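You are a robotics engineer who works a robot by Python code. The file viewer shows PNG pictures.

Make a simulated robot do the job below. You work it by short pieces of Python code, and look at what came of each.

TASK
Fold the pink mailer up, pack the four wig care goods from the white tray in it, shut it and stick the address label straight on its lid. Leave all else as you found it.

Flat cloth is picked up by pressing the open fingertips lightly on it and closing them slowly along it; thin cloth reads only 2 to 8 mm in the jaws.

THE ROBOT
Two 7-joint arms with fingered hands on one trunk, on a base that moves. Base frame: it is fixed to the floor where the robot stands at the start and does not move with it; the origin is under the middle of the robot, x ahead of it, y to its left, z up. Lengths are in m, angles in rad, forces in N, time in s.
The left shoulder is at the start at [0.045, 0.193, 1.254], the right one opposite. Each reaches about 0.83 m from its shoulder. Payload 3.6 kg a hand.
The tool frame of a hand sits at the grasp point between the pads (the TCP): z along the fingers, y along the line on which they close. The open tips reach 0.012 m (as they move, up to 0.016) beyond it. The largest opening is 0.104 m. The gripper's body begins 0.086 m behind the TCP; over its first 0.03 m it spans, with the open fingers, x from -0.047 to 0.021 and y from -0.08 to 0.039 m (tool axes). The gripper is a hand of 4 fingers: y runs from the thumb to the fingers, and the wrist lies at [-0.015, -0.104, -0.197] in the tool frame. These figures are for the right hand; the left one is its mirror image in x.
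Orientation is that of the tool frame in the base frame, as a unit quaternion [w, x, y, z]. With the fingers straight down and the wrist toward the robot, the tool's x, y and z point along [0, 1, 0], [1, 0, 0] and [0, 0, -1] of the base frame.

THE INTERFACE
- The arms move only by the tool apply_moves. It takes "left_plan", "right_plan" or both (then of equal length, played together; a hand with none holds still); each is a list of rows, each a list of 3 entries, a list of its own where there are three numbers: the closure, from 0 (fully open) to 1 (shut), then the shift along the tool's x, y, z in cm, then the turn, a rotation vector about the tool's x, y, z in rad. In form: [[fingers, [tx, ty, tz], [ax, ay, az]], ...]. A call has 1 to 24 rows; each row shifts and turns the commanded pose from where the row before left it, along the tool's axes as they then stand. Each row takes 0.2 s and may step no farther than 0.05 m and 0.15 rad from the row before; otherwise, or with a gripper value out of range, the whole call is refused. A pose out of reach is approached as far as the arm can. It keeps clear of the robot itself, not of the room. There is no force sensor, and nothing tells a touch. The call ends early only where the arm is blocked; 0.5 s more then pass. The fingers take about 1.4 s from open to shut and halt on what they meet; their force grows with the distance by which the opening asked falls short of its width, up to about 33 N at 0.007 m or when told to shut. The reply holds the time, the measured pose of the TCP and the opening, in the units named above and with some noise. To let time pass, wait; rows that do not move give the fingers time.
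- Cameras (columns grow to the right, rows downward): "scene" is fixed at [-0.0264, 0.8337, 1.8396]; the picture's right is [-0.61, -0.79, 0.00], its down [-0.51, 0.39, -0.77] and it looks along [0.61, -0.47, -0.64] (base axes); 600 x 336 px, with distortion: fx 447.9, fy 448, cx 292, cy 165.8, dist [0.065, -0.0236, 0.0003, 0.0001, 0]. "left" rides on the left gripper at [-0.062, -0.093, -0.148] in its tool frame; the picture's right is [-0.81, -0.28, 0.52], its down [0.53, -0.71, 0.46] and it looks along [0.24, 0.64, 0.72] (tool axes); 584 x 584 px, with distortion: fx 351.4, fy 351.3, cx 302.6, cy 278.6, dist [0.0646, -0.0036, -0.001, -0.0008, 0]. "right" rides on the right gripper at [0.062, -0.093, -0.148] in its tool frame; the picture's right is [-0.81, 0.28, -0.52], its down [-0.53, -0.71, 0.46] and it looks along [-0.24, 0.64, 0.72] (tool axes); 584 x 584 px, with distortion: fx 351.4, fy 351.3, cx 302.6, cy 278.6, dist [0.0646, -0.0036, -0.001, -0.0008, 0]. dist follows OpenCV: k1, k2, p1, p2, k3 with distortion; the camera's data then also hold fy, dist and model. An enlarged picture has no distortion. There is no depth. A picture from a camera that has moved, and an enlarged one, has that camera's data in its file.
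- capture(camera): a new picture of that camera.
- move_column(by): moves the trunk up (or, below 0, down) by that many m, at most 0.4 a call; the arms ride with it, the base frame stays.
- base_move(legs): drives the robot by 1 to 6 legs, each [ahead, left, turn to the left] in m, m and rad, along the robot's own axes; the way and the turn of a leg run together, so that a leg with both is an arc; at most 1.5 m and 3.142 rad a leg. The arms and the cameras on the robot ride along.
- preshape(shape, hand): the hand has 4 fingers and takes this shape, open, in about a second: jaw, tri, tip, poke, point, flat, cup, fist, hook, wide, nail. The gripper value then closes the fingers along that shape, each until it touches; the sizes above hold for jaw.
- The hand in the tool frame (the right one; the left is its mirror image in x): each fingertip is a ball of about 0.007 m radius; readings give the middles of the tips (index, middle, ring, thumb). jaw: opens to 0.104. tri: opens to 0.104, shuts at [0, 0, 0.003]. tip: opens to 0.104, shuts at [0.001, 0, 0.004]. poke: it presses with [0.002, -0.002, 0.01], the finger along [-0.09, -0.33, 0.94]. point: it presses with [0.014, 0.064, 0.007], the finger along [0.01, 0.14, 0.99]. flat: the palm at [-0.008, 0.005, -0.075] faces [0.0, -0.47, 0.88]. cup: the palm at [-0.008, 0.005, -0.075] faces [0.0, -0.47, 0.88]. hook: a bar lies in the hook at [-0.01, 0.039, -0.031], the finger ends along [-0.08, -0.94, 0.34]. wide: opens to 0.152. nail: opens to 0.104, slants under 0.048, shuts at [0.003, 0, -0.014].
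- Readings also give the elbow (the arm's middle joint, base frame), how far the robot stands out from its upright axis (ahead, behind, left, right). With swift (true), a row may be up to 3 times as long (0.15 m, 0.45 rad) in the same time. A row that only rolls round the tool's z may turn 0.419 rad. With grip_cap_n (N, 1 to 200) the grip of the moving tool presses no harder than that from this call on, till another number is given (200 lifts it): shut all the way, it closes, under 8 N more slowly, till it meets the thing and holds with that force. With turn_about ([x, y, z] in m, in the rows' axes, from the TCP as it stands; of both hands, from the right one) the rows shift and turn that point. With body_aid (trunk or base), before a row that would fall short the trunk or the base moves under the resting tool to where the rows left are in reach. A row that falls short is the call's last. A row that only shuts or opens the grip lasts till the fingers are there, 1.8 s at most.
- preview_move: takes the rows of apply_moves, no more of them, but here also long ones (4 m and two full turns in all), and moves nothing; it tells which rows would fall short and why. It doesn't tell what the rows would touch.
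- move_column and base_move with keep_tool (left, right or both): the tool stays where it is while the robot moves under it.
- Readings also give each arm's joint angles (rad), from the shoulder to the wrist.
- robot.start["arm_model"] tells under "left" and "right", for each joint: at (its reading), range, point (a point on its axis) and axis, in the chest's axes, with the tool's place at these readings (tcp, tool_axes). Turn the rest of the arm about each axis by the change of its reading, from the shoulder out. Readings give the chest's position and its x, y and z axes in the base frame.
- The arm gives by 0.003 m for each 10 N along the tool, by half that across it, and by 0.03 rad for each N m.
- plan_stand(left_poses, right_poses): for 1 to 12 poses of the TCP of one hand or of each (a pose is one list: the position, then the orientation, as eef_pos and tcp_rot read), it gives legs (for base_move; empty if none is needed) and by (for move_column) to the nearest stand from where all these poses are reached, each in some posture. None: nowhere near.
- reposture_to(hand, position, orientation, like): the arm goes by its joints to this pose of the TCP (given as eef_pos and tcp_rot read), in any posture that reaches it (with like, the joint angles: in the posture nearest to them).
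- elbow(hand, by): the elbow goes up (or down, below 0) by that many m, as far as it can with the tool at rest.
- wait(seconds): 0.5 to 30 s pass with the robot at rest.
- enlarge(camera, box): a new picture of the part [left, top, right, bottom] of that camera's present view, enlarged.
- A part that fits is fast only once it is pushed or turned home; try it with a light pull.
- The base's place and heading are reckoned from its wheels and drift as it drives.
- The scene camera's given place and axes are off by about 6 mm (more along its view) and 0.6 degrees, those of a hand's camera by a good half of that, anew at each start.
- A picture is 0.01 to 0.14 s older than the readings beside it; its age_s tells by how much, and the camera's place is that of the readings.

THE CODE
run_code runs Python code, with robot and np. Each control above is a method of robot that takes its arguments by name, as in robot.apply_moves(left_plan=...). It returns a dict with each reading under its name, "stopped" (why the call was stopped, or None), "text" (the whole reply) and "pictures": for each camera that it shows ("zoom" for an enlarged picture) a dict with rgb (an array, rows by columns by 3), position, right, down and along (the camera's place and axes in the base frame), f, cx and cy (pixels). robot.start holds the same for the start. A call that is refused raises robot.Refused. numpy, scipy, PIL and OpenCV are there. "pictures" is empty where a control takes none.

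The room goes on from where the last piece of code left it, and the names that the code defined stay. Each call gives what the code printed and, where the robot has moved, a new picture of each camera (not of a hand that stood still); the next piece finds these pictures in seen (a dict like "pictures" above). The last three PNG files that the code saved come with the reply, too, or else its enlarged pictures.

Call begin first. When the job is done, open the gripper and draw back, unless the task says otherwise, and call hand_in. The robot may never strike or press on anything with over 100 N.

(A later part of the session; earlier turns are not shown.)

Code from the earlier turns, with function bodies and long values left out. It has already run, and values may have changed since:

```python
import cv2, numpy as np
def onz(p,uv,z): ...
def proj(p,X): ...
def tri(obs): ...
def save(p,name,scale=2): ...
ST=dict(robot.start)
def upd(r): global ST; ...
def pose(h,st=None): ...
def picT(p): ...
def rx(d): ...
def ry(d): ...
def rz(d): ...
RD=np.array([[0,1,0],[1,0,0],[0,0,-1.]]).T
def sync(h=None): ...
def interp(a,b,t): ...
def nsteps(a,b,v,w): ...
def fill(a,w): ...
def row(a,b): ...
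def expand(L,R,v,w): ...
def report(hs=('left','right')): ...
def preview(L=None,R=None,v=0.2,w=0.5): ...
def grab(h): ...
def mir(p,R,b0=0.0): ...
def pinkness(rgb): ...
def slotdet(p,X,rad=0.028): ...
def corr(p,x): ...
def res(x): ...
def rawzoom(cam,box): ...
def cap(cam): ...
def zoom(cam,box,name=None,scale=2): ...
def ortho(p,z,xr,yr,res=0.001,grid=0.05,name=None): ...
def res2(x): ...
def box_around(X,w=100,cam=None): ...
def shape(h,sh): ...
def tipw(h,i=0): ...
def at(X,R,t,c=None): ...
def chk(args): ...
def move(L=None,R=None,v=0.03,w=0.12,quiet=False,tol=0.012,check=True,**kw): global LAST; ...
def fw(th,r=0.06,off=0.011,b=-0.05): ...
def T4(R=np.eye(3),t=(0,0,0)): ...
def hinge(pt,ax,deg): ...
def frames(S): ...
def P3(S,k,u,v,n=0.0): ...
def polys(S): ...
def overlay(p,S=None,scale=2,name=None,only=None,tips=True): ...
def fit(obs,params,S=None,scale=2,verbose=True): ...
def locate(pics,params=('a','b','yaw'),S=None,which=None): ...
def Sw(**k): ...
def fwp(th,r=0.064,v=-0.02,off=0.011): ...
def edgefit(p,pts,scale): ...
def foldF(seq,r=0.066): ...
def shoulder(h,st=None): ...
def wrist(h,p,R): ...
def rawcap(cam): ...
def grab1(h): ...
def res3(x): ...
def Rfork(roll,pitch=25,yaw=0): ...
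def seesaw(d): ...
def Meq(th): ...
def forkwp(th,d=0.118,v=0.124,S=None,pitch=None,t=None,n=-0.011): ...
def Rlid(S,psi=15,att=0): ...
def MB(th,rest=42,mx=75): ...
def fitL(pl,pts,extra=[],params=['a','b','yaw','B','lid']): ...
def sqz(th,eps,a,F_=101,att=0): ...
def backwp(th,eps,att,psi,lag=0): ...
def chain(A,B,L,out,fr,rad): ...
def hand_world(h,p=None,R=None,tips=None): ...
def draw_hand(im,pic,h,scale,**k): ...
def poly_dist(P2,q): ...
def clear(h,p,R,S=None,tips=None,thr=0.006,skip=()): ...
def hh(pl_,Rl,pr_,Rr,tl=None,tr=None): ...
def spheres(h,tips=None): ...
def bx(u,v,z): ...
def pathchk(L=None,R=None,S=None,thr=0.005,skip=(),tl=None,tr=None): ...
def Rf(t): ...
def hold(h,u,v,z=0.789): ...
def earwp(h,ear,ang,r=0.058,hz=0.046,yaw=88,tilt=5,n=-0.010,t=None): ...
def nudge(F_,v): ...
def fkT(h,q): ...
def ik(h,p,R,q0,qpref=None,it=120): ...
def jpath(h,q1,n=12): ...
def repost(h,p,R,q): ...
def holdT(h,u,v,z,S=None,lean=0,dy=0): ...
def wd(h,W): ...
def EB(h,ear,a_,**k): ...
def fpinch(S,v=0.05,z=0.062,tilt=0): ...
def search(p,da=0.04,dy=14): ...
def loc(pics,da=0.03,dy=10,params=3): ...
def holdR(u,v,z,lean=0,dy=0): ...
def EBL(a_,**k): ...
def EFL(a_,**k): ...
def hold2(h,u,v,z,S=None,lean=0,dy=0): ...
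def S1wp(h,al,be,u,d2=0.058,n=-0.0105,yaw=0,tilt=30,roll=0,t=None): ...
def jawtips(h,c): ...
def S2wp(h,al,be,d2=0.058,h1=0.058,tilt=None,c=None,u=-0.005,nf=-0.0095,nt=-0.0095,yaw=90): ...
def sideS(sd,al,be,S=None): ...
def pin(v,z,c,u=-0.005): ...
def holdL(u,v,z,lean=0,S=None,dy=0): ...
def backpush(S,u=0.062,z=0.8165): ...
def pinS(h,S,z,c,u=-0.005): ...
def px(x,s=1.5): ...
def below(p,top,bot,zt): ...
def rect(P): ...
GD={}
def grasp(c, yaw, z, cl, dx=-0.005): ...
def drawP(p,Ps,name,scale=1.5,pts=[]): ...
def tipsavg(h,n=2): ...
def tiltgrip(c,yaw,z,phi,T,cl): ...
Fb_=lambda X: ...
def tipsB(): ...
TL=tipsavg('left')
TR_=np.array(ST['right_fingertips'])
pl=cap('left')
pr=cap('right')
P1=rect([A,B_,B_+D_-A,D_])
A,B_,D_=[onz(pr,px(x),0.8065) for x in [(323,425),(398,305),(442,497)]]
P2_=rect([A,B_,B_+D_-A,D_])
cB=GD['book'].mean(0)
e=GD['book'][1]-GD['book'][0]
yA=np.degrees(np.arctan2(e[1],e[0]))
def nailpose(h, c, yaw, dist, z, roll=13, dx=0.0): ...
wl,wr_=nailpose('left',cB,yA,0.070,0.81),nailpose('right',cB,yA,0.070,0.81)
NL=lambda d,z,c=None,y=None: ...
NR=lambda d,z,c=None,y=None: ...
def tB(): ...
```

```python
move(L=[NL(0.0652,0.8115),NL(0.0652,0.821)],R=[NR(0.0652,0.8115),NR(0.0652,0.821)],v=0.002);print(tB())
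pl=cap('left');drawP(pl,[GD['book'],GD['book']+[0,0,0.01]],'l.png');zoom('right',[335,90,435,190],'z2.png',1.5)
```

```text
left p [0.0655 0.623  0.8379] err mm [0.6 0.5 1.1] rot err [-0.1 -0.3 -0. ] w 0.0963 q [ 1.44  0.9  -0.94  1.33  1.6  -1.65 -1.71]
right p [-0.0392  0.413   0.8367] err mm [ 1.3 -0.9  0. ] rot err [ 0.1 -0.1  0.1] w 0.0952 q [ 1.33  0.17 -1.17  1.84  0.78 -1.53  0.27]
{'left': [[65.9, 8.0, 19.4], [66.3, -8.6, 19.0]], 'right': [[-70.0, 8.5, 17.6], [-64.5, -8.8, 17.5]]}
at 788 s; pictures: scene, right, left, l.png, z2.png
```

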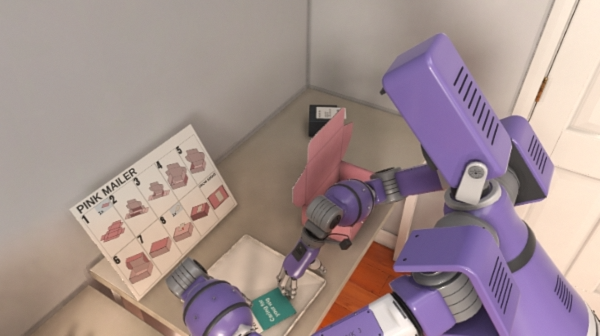

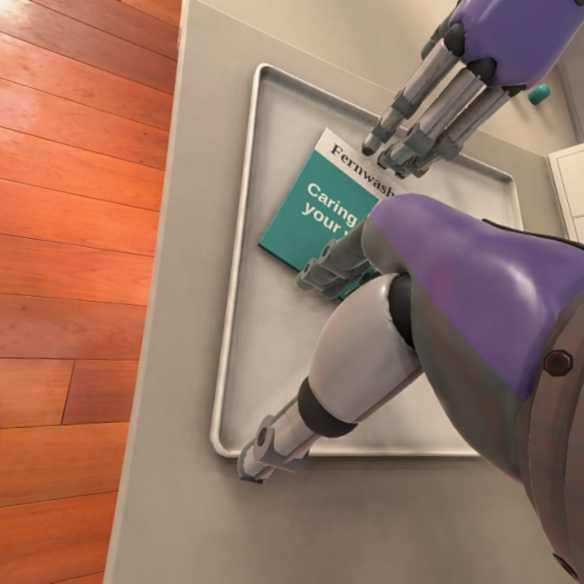

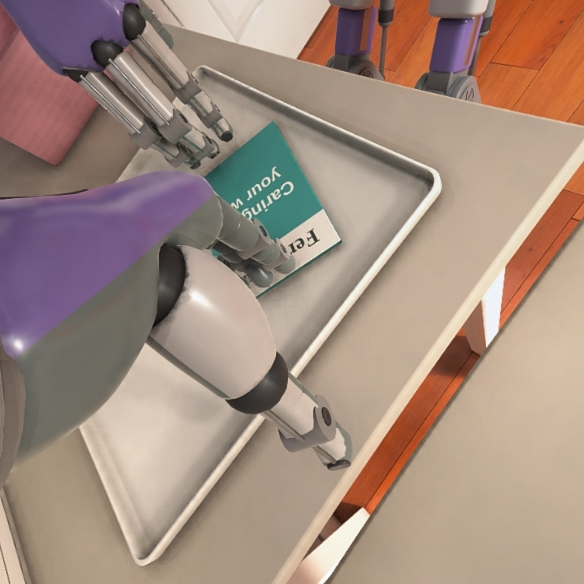

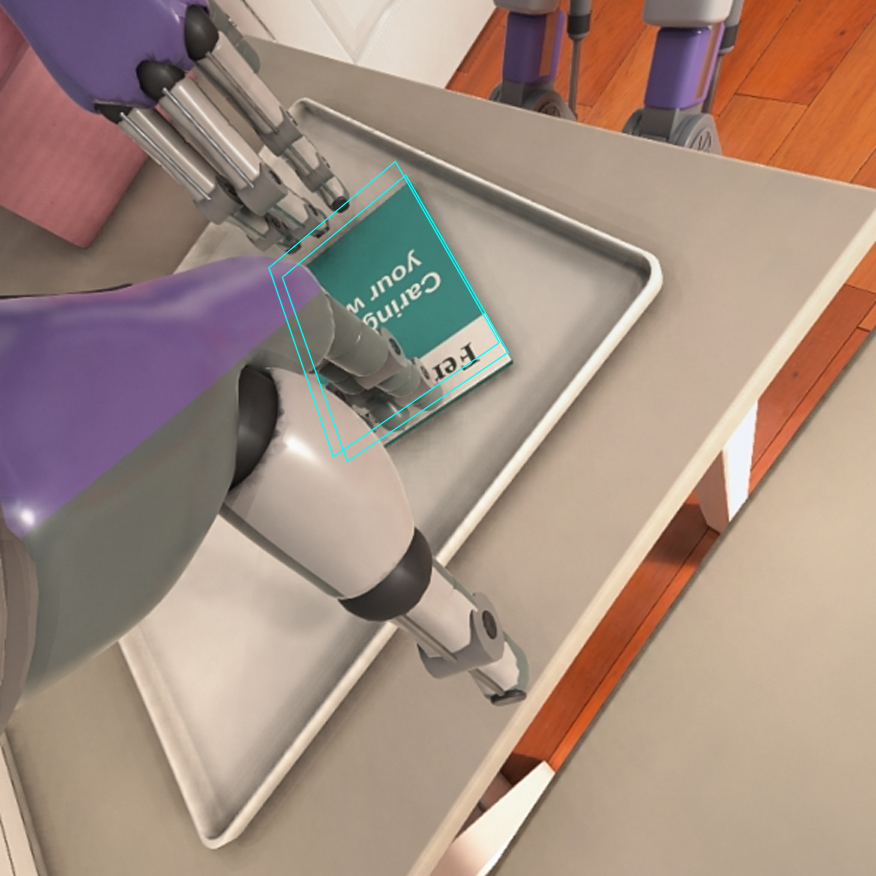

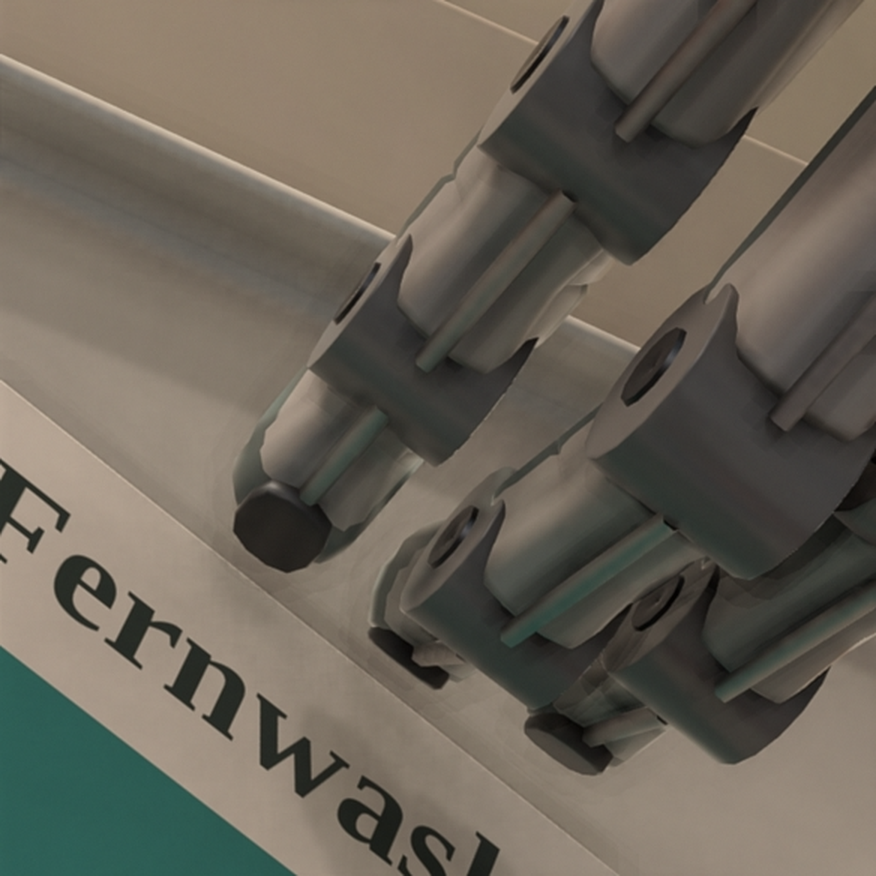

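```python
move(L=[NL(0.09,0.88)],R=[NR(0.09,0.88)],v=0.02)
shape('left','nail');shape('right','nail')
NT={}
for c in (0.3,0.55,0.7,0.85):
    move(L=[(None,None,c)],R=[(None,None,c)],quiet=True);upd(robot.wait(seconds=0.6));NT[c]=(np.array(ST['left_fingertips']),np.array(ST['right_fingertips']));print(c,ST['left_width'],ST['left_fingertips'],ST['right_fingertips'])
move(L=[(None,None,0.6)],R=[(None,None,0.6)],quiet=True)
# present the left hand sideways to the right camera
move(L=[(np.array([0.0,0.56,0.90]),rz(-20)@RD,0.6)])
pr=cap('right');uv=proj(pr,pose('left')[0])[0];print(uv)
zoom('right',[max(0,int(uv[0])-70),max(0,int(uv[1])-90),int(uv[0])+70,int(uv[1])+50],'z1.png',1.5)
```

```text
left p [0.0757 0.6448 0.897 ] err mm [-0.3  0.1  1.2] rot err [-0.2 -0.2 -0. ] w 0.0963 q [ 1.58  0.92 -0.94  1.28  1.64 -1.78 -1.72]
right p [-0.0514  0.3904  0.8947] err mm [ 0.2 -1.2 -1. ] rot err [ 0.1 -0.1  0.1] w 0.0951 q [ 1.45  0.23 -1.14  2.    0.92 -1.63  0.37]
0.3 0.0739 [[0.0002, 0.0436, 0.0042], [0.0089, -0.0034, -0.0471], [0.0244, -0.0066, -0.0554], [-0.0001, -0.0451, 0.0027]] [[-0.0002, 0.0431, 0.0034], [-0.0094, -0.0039, -0.047], [-0.0252, -0.0067, -0.0545], [-0.0009, -0.0451, 0.0028]]
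0.55 0.045 [[-0.001, 0.0313, -0.0141], [0.0089, -0.0034, -0.0471], [0.0244, -0.0066, -0.0554], [-0.0012, -0.0315, -0.0144]] [[0.0016, 0.0304, -0.0142], [-0.0094, -0.0039, -0.047], [-0.0252, -0.0067, -0.0545], [0.0007, -0.0311, -0.0133]]
0.7 0.0316 [[-0.0024, 0.0232, -0.014], [0.0091, -0.0043, -0.0467], [0.0244, -0.0066, -0.0554], [-0.001, -0.0237, -0.0154]] [[0.0014, 0.0223, -0.0139], [-0.0094, -0.0039, -0.047], [-0.0244, -0.0074, -0.0562], [0.0021, -0.023, -0.0151]]
0.85 0.0153 [[-0.0024, 0.015, -0.0145], [0.0091, -0.0043, -0.0467], [0.0244, -0.0066, -0.0554], [-0.0025, -0.0154, -0.0155]] [[0.0033, 0.0154, -0.0142], [-0.0088, -0.0036, -0.0467], [-0.0251, -0.0077, -0.0548], [0.0039, -0.0153, -0.0146]]
left p [-0.0017  0.5588  0.9004] err mm [-1.7 -1.2  0.4] rot err [-0.3 -0.2  0.2] w 0.0409 q [ 1.11  1.42 -0.82  2.3   0.99 -0.94  0.62]
[356.5768 114.1578]
at 804 s; pictures: scene, right, left, z1.png
```

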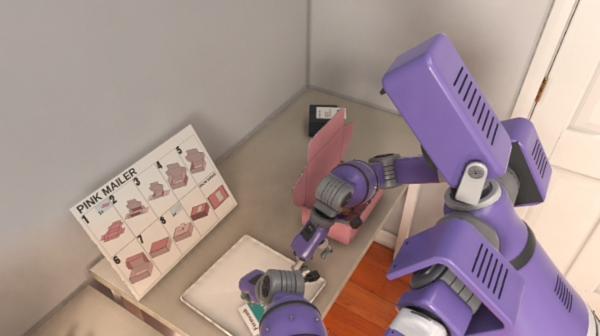

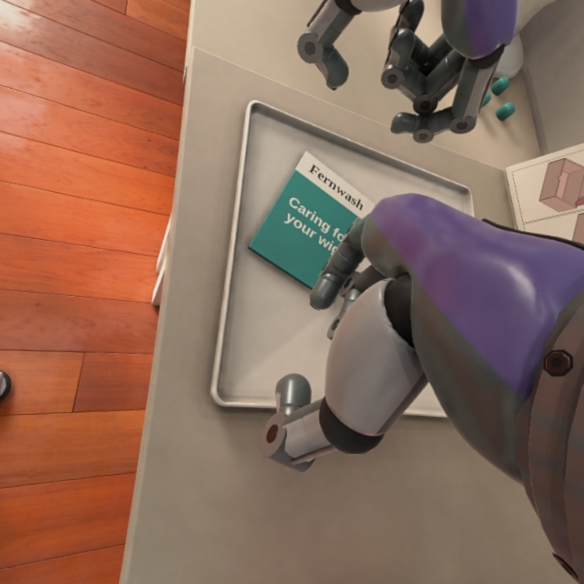

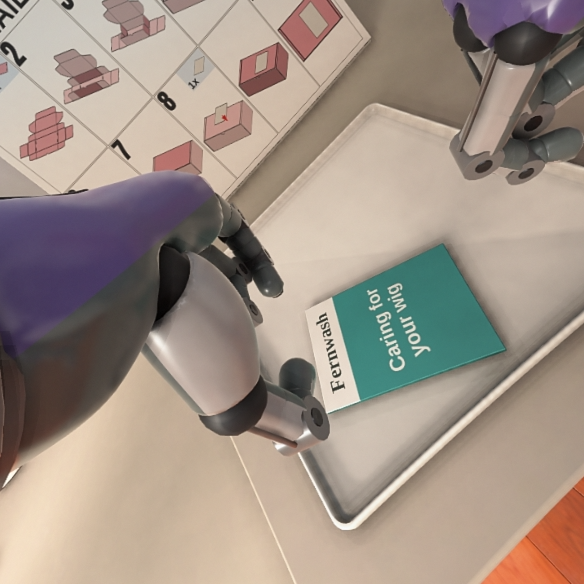

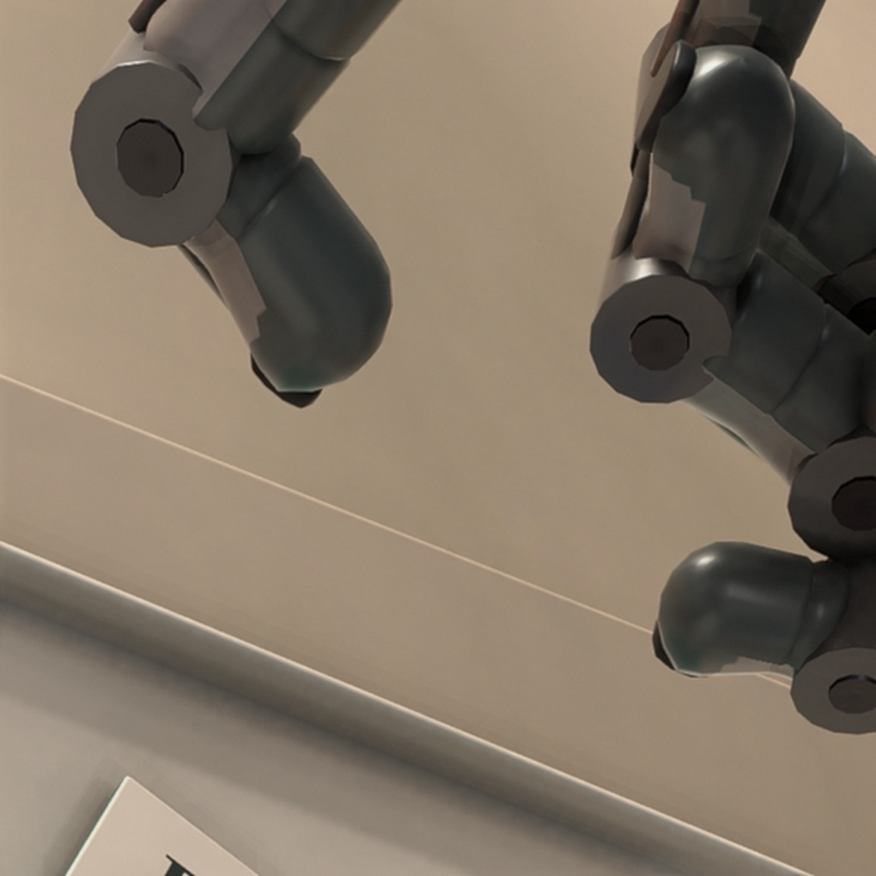

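```python
move(L=[(None,None,0.3)],R=[(pose('right')[0]+[0,-0.04,0.02],None,0.6)])
axA=np.array([np.cos(np.radians(yA)),np.sin(np.radians(yA)),0]);cB=cB+axA*0.003;fw=np.array([axA[1],-axA[0],0])
Rq=rz(yA-90)@ry(12)@RD;ti=NT[0.3][0][0]
def pushwp(d,z): X=cB+fw*d-axA*0.003;X[2]=z;return at(X,Rq,ti,0.3)
print(preview(L=[pushwp(-0.06,0.85),pushwp(-0.06,0.812),pushwp(-0.01,0.812)])[:80])
move(L=[pushwp(-0.06,0.85),pushwp(-0.06,0.82)],v=0.02);move(L=[pushwp(-0.06,0.8118)],v=0.004)
move(L=[pushwp(-0.012,0.8118)],v=0.006)
move(L=[pushwp(-0.018,0.8125),pushwp(-0.02,0.87)],v=0.015)
move(L=[(np.array([0.06,0.60,0.89]),rz(-100)@RD,0.6)])
pl=cap('left');pr=cap('right');save(pl,'l.png',1.5);save(pr,'r.png',1.5)
```

```text
left p [-0.002   0.5591  0.9002] err mm [-2.  -0.9  0.2] rot err [-0.3 -0.2  0.2] w 0.0705 q [ 1.11  1.42 -0.82  2.3   0.99 -0.94  0.62]
right p [-0.0498  0.3501  0.9141] err mm [ 1.5 -0.2 -0.4] rot err [ 0.1 -0.1  0.1] w 0.0426 q [ 1.46  0.34 -1.07  2.1   1.   -1.66  0.35]
every row is in reach
left fingertips at the last pose, as now bent (base frame)
left p [-0.0762  0.5614  0.835 ] err mm [ 0.2 -0.7  1.8] rot err [-0.2 -0.2 -0.1] w 0.0714 q [ 0.98  1.45 -0.92  2.35  0.96 -0.96  0.53]
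left p [-0.0766  0.5614  0.8252] err mm [-0.2 -0.6  0.2] rot err [-0.2 -0.2 -0.1] w 0.0714 q [ 0.96  1.44 -0.93  2.34  0.94 -0.95  0.54]
left p [-0.0339  0.5397  0.8244] err mm [-0.5 -0.9 -0.6] rot err [-0.2 -0.2 -0.1] w 0.0714 q [ 1.1   1.26 -0.96  2.22  0.96 -1.08  0.49]
left p [-0.0413  0.5437  0.8833] err mm [-0.7 -0.5  0.1] rot err [-0.2 -0.3 -0.1] w 0.0714 q [ 1.18  1.34 -0.87  2.32  1.12 -1.17  0.49]
left p [0.0592 0.5985 0.8905] err mm [-0.8 -1.5  0.5] rot err [-0.1 -0.1 -0.1] w 0.0417 q [ 1.43  0.96 -0.83  1.36  1.84 -1.62 -1.45]
at 814 s; pictures: scene, right, left, l.png, r.png
```

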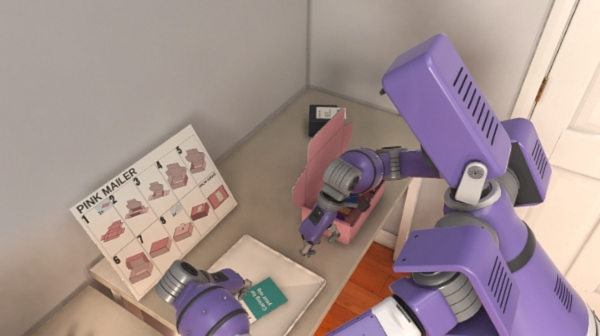

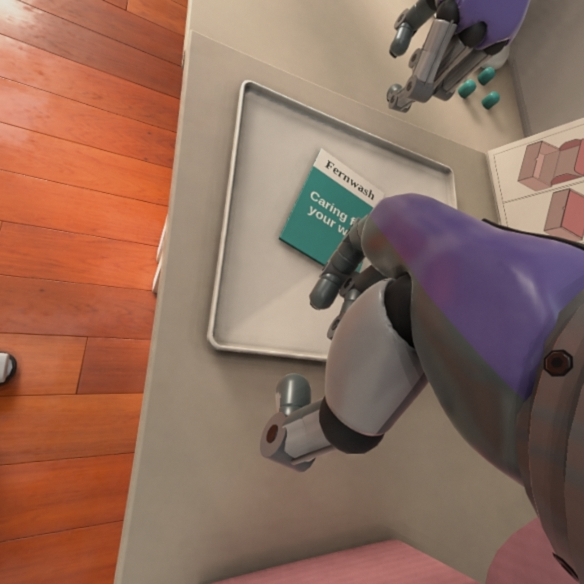

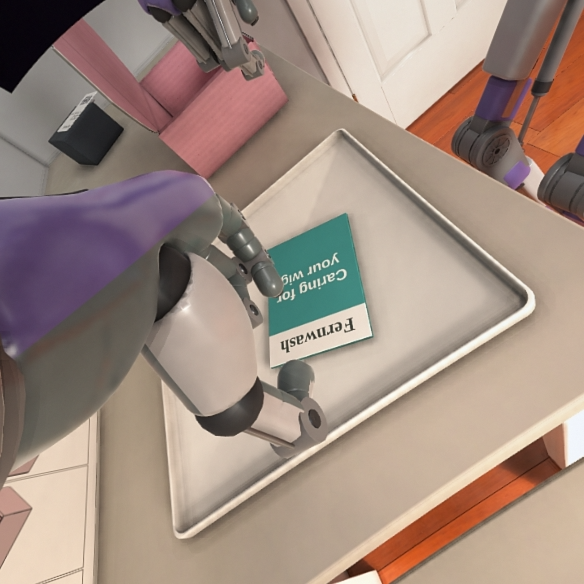

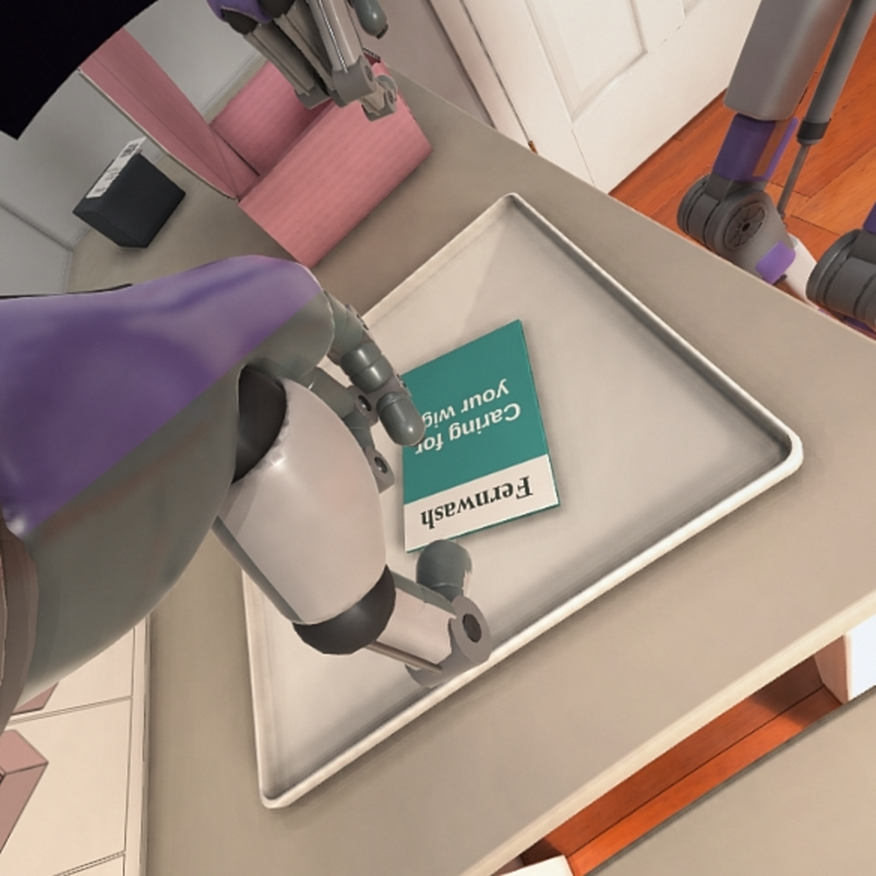

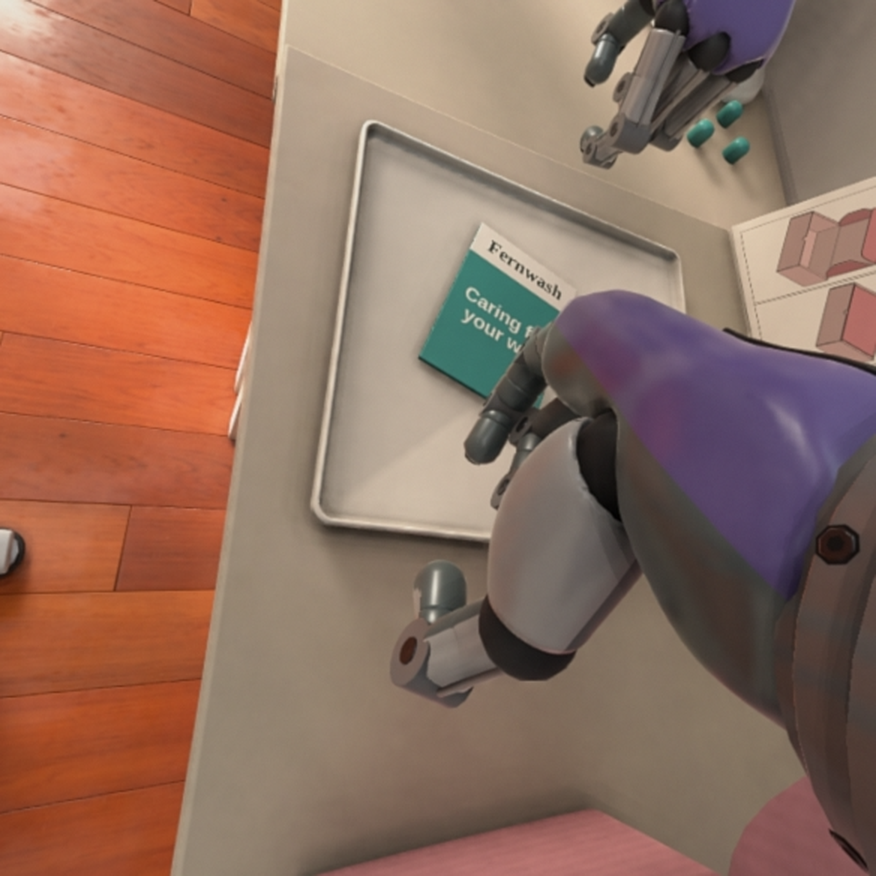

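```python
A,B_,C_=[onz(pl,px(x),0.8065) for x in [(521,321),(558,503),(407,551)]];GD['book']=rect([A,B_,C_,A+C_-B_])
print([onz(pr,px(x),0.8065) for x in [(419,355),(482,222)]])
cB=GD['book'].mean(0);e=B_-A;yA=np.degrees(np.arctan2(e[1],e[0]));print(cB,yA)
move(L=[(None,None,0.85)],R=[(None,None,0.85)]);TL=tipsavg('left');TR_=np.array(ST['right_fingertips']);print(TL,TR_)
def thpose(h,dist,z,c=None,yaw=None,roll=18,dx=0.0):
    c=cB if c is None else c;yaw=yA if yaw is None else yaw
    sg=1 if h=='left' else -1;T=TL if h=='left' else TR_
    ax=np.array([np.cos(np.radians(yaw)),np.sin(np.radians(yaw)),0]);fw=np.array([ax[1],-ax[0],0])
    R=rz(yaw-180 if h=='left' else yaw)@ry(-roll)@RD
    return at(np.array([c[0],c[1],z])+sg*dist*ax+dx*fw,R,T[3],0.85)
wl,wr_=thpose('left',0.066,0.812),thpose('right',0.066,0.812);print(hh(wl[0],wl[1],wr_[0],wr_[1],TL,TR_))
for h,w,T in (('left',wl,TL),('right',wr_,TR_)): print(np.round([w[0]+w[1]@t for t in T],4),w[0]+w[1]@np.array([0.015 if h=='left' else -0.015,-0.104,-0.197]))
pathchk(R=[thpose('right',0.078,0.86),thpose('right',0.078,0.82)],tr=TR_,tl=TL)
print(preview(L=[thpose('left',0.078,0.86),wl],R=[thpose('right',0.078,0.86),wr_])[:300])
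```

```text
c [0.0505 0.5074 0.8065] e1 0.1216 @66.1 e2 0.0879 @-23.3
[[-0.0145, 0.4693], [0.0348, 0.5804], [0.1155, 0.5456], [0.0662, 0.4345]]
[array([-0.0144,  0.4662,  0.8065]), array([0.0357, 0.5803, 0.8065])]
[0.0505 0.5074 0.8065] 66.09495633677055
left p [0.0592 0.5983 0.8904] err mm [-0.8 -1.7  0.4] rot err [ 0.  -0.3  0. ] w 0.0157 q [ 1.43  0.97 -0.83  1.36  1.84 -1.61 -1.45]
right p [-0.0498  0.3504  0.9141] err mm [ 1.5  0.1 -0.4] rot err [-0.  -0.   0.1] w 0.0156 q [ 1.46  0.34 -1.07  2.09  1.   -1.66  0.35]
[[-0.0033  0.0153 -0.014 ]
 [ 0.0091 -0.0043 -0.0467]
 [ 0.0244 -0.0066 -0.0554]
 [-0.0031 -0.0167 -0.0147]] [[ 0.0031  0.0153 -0.0147]
 [-0.0088 -0.0036 -0.0467]
 [-0.0251 -0.0077 -0.0548]
 [ 0.0021 -0.0144 -0.015 ]]
f0_3-f0_3 12
[[0.0646 0.5398 0.8212]
 [0.0876 0.5611 0.8463]
 [0.1036 0.5594 0.8538]
 [0.0772 0.5678 0.812 ]] [0.1503 0.6879 0.9584]
[[0.0343 0.4734 0.8209]
 [0.0339 0.4431 0.8455]
 [0.0462 0.4307 0.8519]
 [0.0238 0.4471 0.812 ]] [-0.0179  0.3109  0.9574]
clear: {'r:tray': (-23.0, 't_8', '10/10')} hands f0_3-f0_3 59
every row is in reach
left fingertips at the last pose, as now bent (base frame): [[0.567, 0.527, 0.822], [0.581, 0.554, 0.847], [0.597, 0.559, 0.854], [0.569, 0.556, 0.813]]
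right fingertips at the last pose, as now bent (base frame): [[0.564, 0.454, 0.82], [0.574, 0.425, 0.846], [0.59, 0.419, 0.85
at 817 s; pictures: scene, right, left
```

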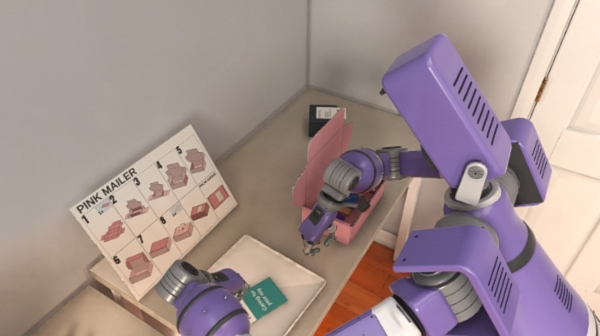

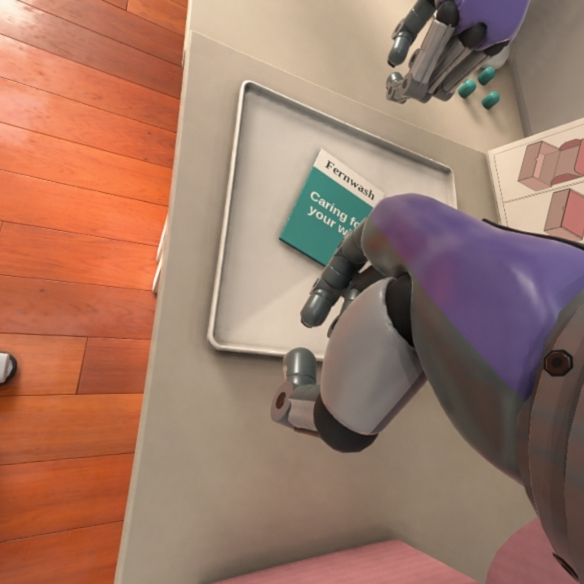

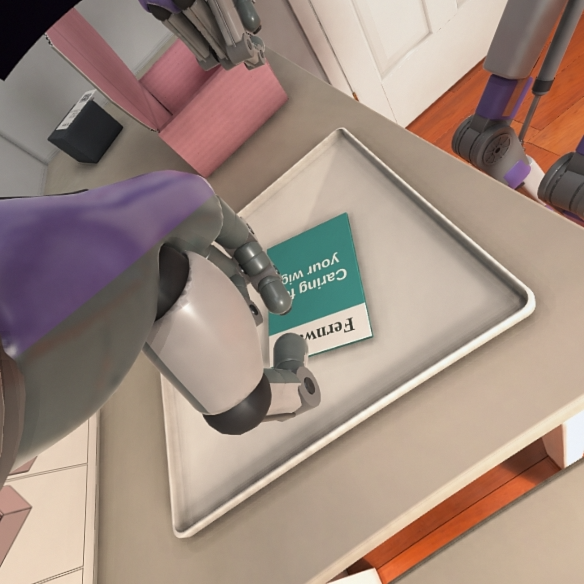

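```python
def both(d,z,zl=None,zr=None,**k): return dict(L=[thpose('left',d,z if zl is None else zl,**k)],R=[thpose('right',d,z if zr is None else zr,**k)])
def tT(): return {h:np.round(rz(-yA)@(tipw(h,3)-np.array([cB[0],cB[1],0.803]))*1000,1).tolist() for h in ('left','right')}
move(**both(0.08,0.86),v=0.02);move(**both(0.076,0.822),v=0.012)
for z in (0.815,0.8125,0.8105):
    move(**both(0.076,z),v=0.003,quiet=True);upd(robot.wait(seconds=0.5));print(z,tT())
zoom('left',[170,120,430,380],'z1.png',1.5);zoom('right',[180,120,440,380],'z2.png',1.5)
```

```text
left p [0.0772 0.5597 0.8511] err mm [-0.3 -0.9 -0.1] rot err [-0.4 -0.1  0.2] w 0.0163 q [ 1.5   0.65 -0.85  0.78  1.92 -1.87 -1.9 ]
right p [0.0302 0.4496 0.8504] err mm [ 2.8 -0.6  0.2] rot err [-0.   0.  -0.1] w 0.0156 q [ 1.2   0.3  -1.06  1.8   0.77 -0.9   0.01]
left p [0.075  0.5567 0.8138] err mm [-0.9 -0.3  0.6] rot err [-0.3 -0.1  0.2] w 0.0163 q [ 1.48  0.6  -0.87  0.65  1.87 -1.84 -2.01]
right p [0.0304 0.4546 0.8113] err mm [ 1.4  0.7 -0.9] rot err [-0.   0.  -0.1] w 0.0156 q [ 1.16  0.28 -1.09  1.71  0.75 -0.81 -0.04]
0.815 {'left': [74.8, 0.0, 12.6], 'right': [-75.8, -2.5, 13.4]}
0.8125 {'left': [75.4, 1.0, 12.4], 'right': [-76.8, -2.7, 13.2]}
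0.8105 {'left': [75.1, 1.0, 12.2], 'right': [-74.1, -1.4, 11.5]}
at 824 s; pictures: scene, right, left, z1.png, z2.png
```

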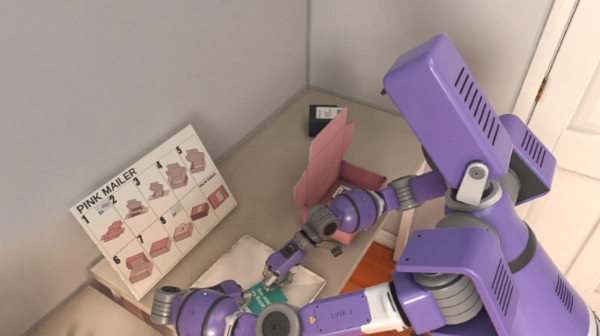

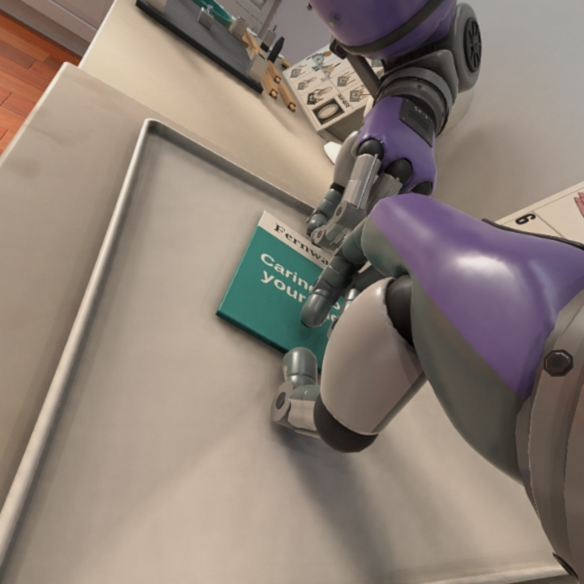

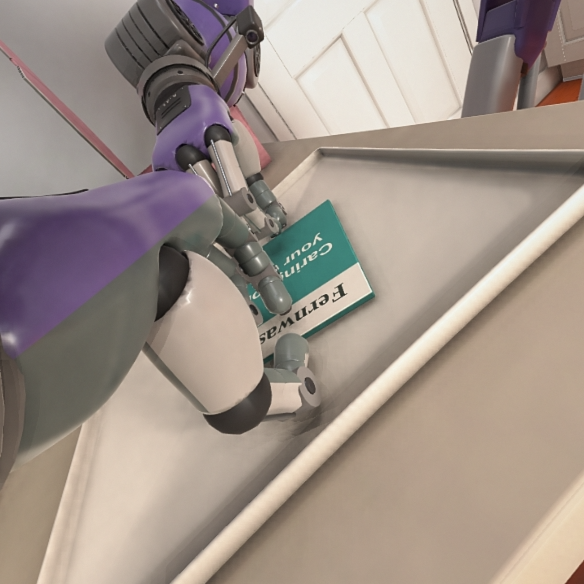

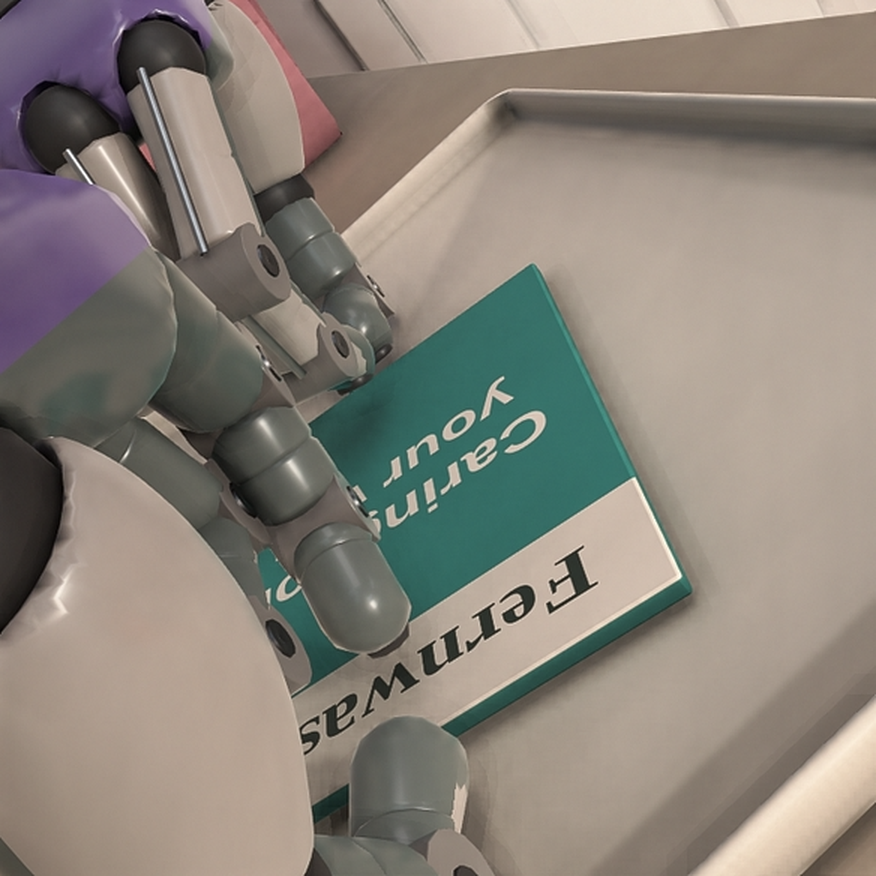

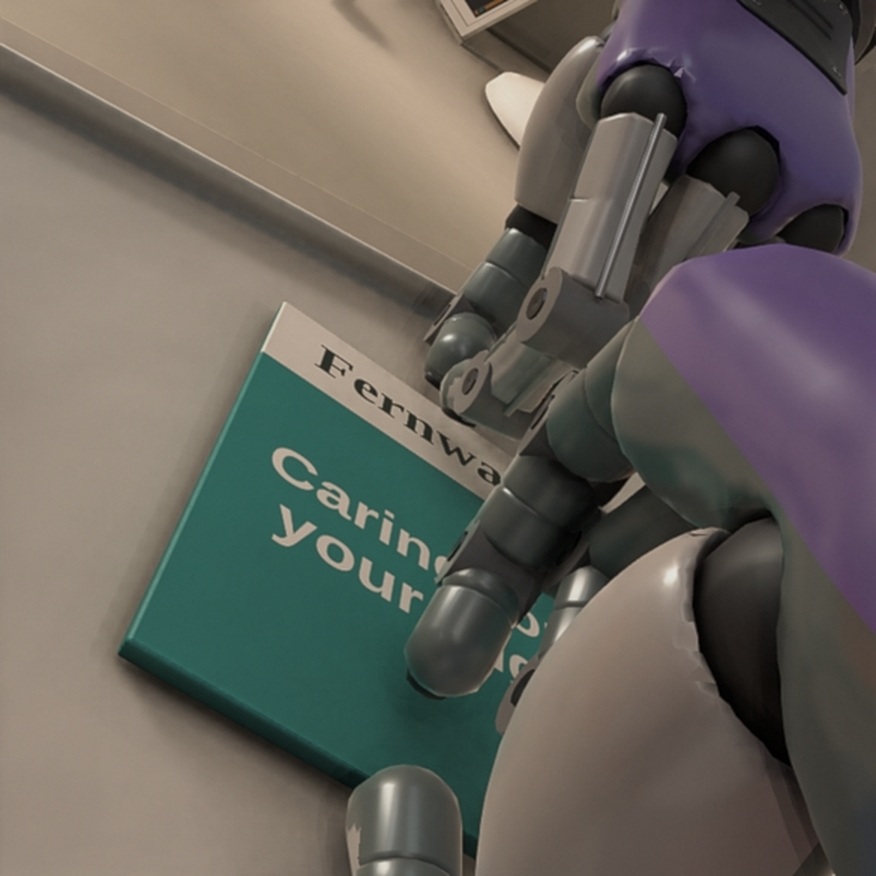

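```python
move(**both(0.076,0.817,roll=9),v=0.004,w=0.05)
for z in (0.813,0.811,0.8095):
    move(**both(0.076,z,roll=9),v=0.003,quiet=True);upd(robot.wait(seconds=0.5));print(z,tT(),[round(tipw(h,0)[2]-0.803,4) for h in('left','right')])
zoom('left',[170,120,430,380],'z1.png',1.5);zoom('right',[180,120,440,380],'z2.png',1.5)
```

```text
left p [0.0762 0.5556 0.8064] err mm [-0.3 -2.9  1.3] rot err [ 0.  -0.4  0.3] w 0.0157 q [ 1.45  0.68 -0.92  0.9   1.82 -1.71 -1.88]
right p [0.0284 0.4493 0.8051] err mm [ 0.  -3.   0.7] rot err [-0.4 -0.2 -0.2] w 0.0166 q [ 1.23  0.22 -1.12  1.66  0.75 -0.98  0.  ]
0.813 {'left': [75.5, -2.6, 11.0], 'right': [-78.5, -2.0, 10.5]} [np.float64(0.0148), np.float64(0.0151)]
0.811 {'left': [75.7, -1.7, 8.8], 'right': [-77.5, -1.6, 9.3]} [np.float64(0.0127), np.float64(0.0141)]
0.8095 {'left': [75.5, -0.1, 8.3], 'right': [-77.3, -1.7, 9.3]} [np.float64(0.0115), np.float64(0.0141)]
at 829 s; pictures: scene, right, left, z1.png, z2.png
```

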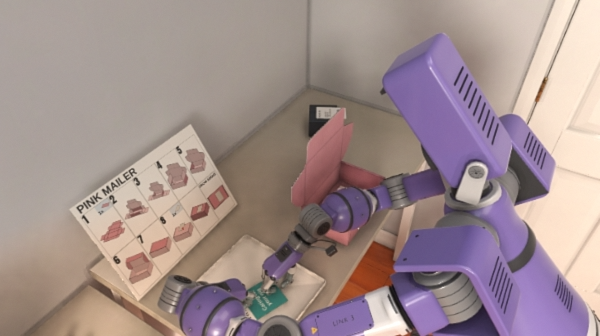

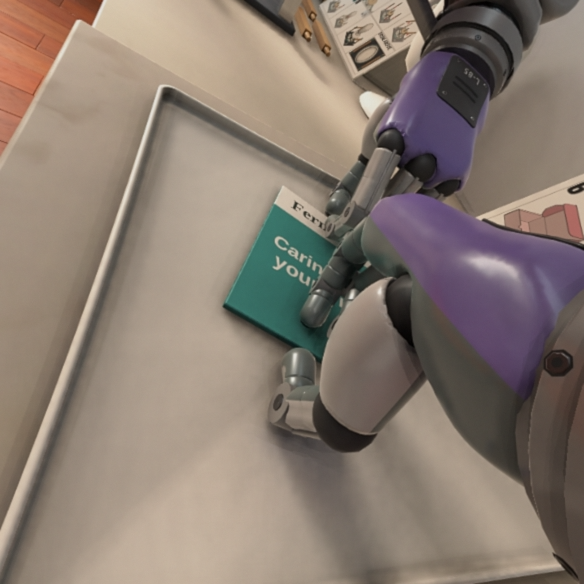

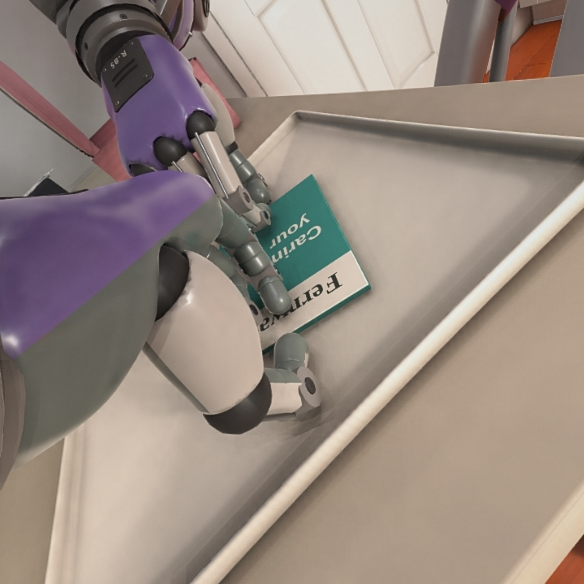

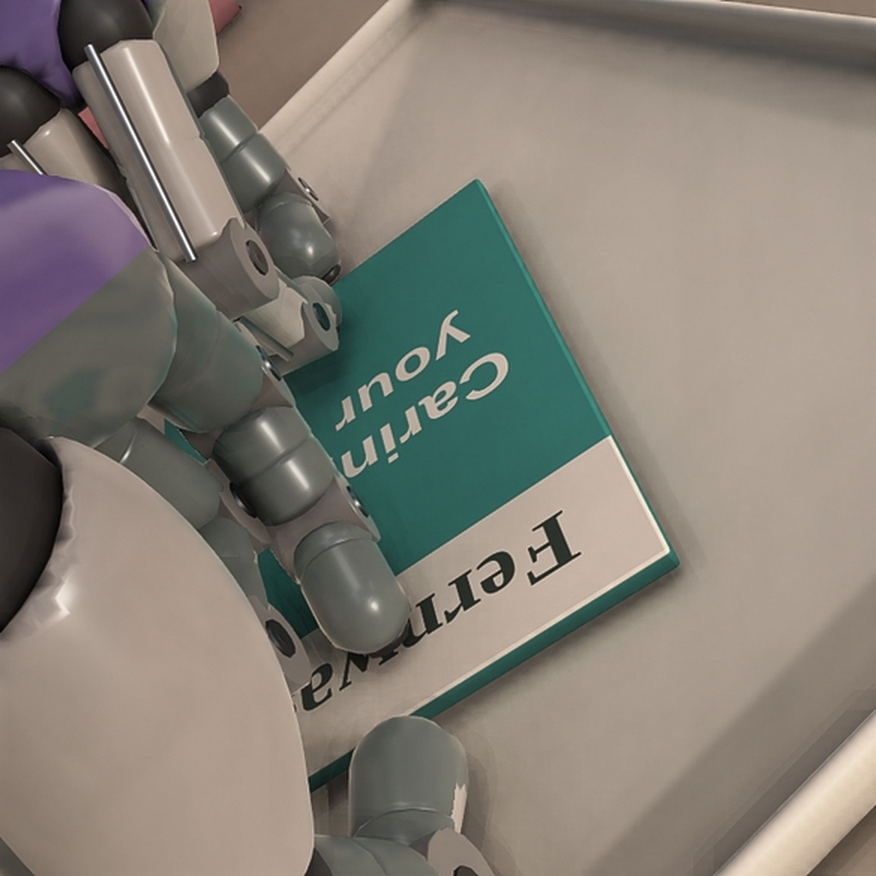

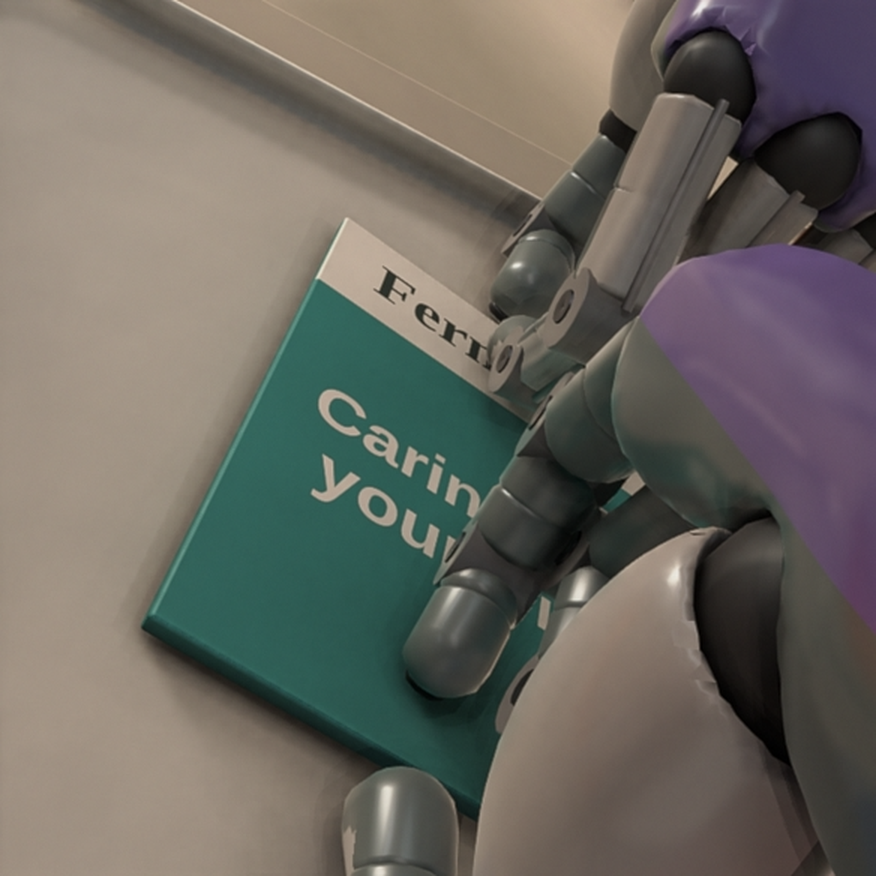

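```python
def B2(d,zl,zr=None,**k): return dict(L=[thpose('left',d,zl,roll=9.5,**k)],R=[thpose('right',d,zl if zr is None else zr,roll=7,**k)])
for d in (0.073,0.070,0.0675,0.0655):
    move(**B2(d,0.8096),v=0.002,quiet=True);upd(robot.wait(seconds=0.5));print(d,tT(),[round(tipw(h,0)[2]-0.803,4) for h in('left','right')])
zoom('left',[170,120,430,380],'z1.png',1.5)
move(**B2(0.0652,0.821),v=0.002,quiet=True);upd(robot.wait(seconds=0.5));print(tT())
zoom('left',[170,120,430,380],'z2.png',1.5);zoom('right',[180,120,440,380],'z3.png',1.5)
```

```text
0.073 {'left': [70.3, -2.3, 8.7], 'right': [-74.3, -2.0, 9.5]} [np.float64(0.0116), np.float64(0.0126)]
0.07 {'left': [69.2, -1.9, 9.1], 'right': [-72.3, -1.2, 8.8]} [np.float64(0.0115), np.float64(0.0117)]
0.0675 {'left': [67.3, -1.0, 9.8], 'right': [-70.6, -0.8, 9.1]} [np.float64(0.0123), np.float64(0.0115)]
0.0655 {'left': [66.8, -1.6, 10.2], 'right': [-71.4, -1.2, 8.9]} [np.float64(0.0142), np.float64(0.0128)]
{'left': [67.1, 0.2, 19.4], 'right': [-71.3, -2.7, 17.2]}
at 837 s; pictures: scene, right, left, z1.png, z2.png, z3.png
```

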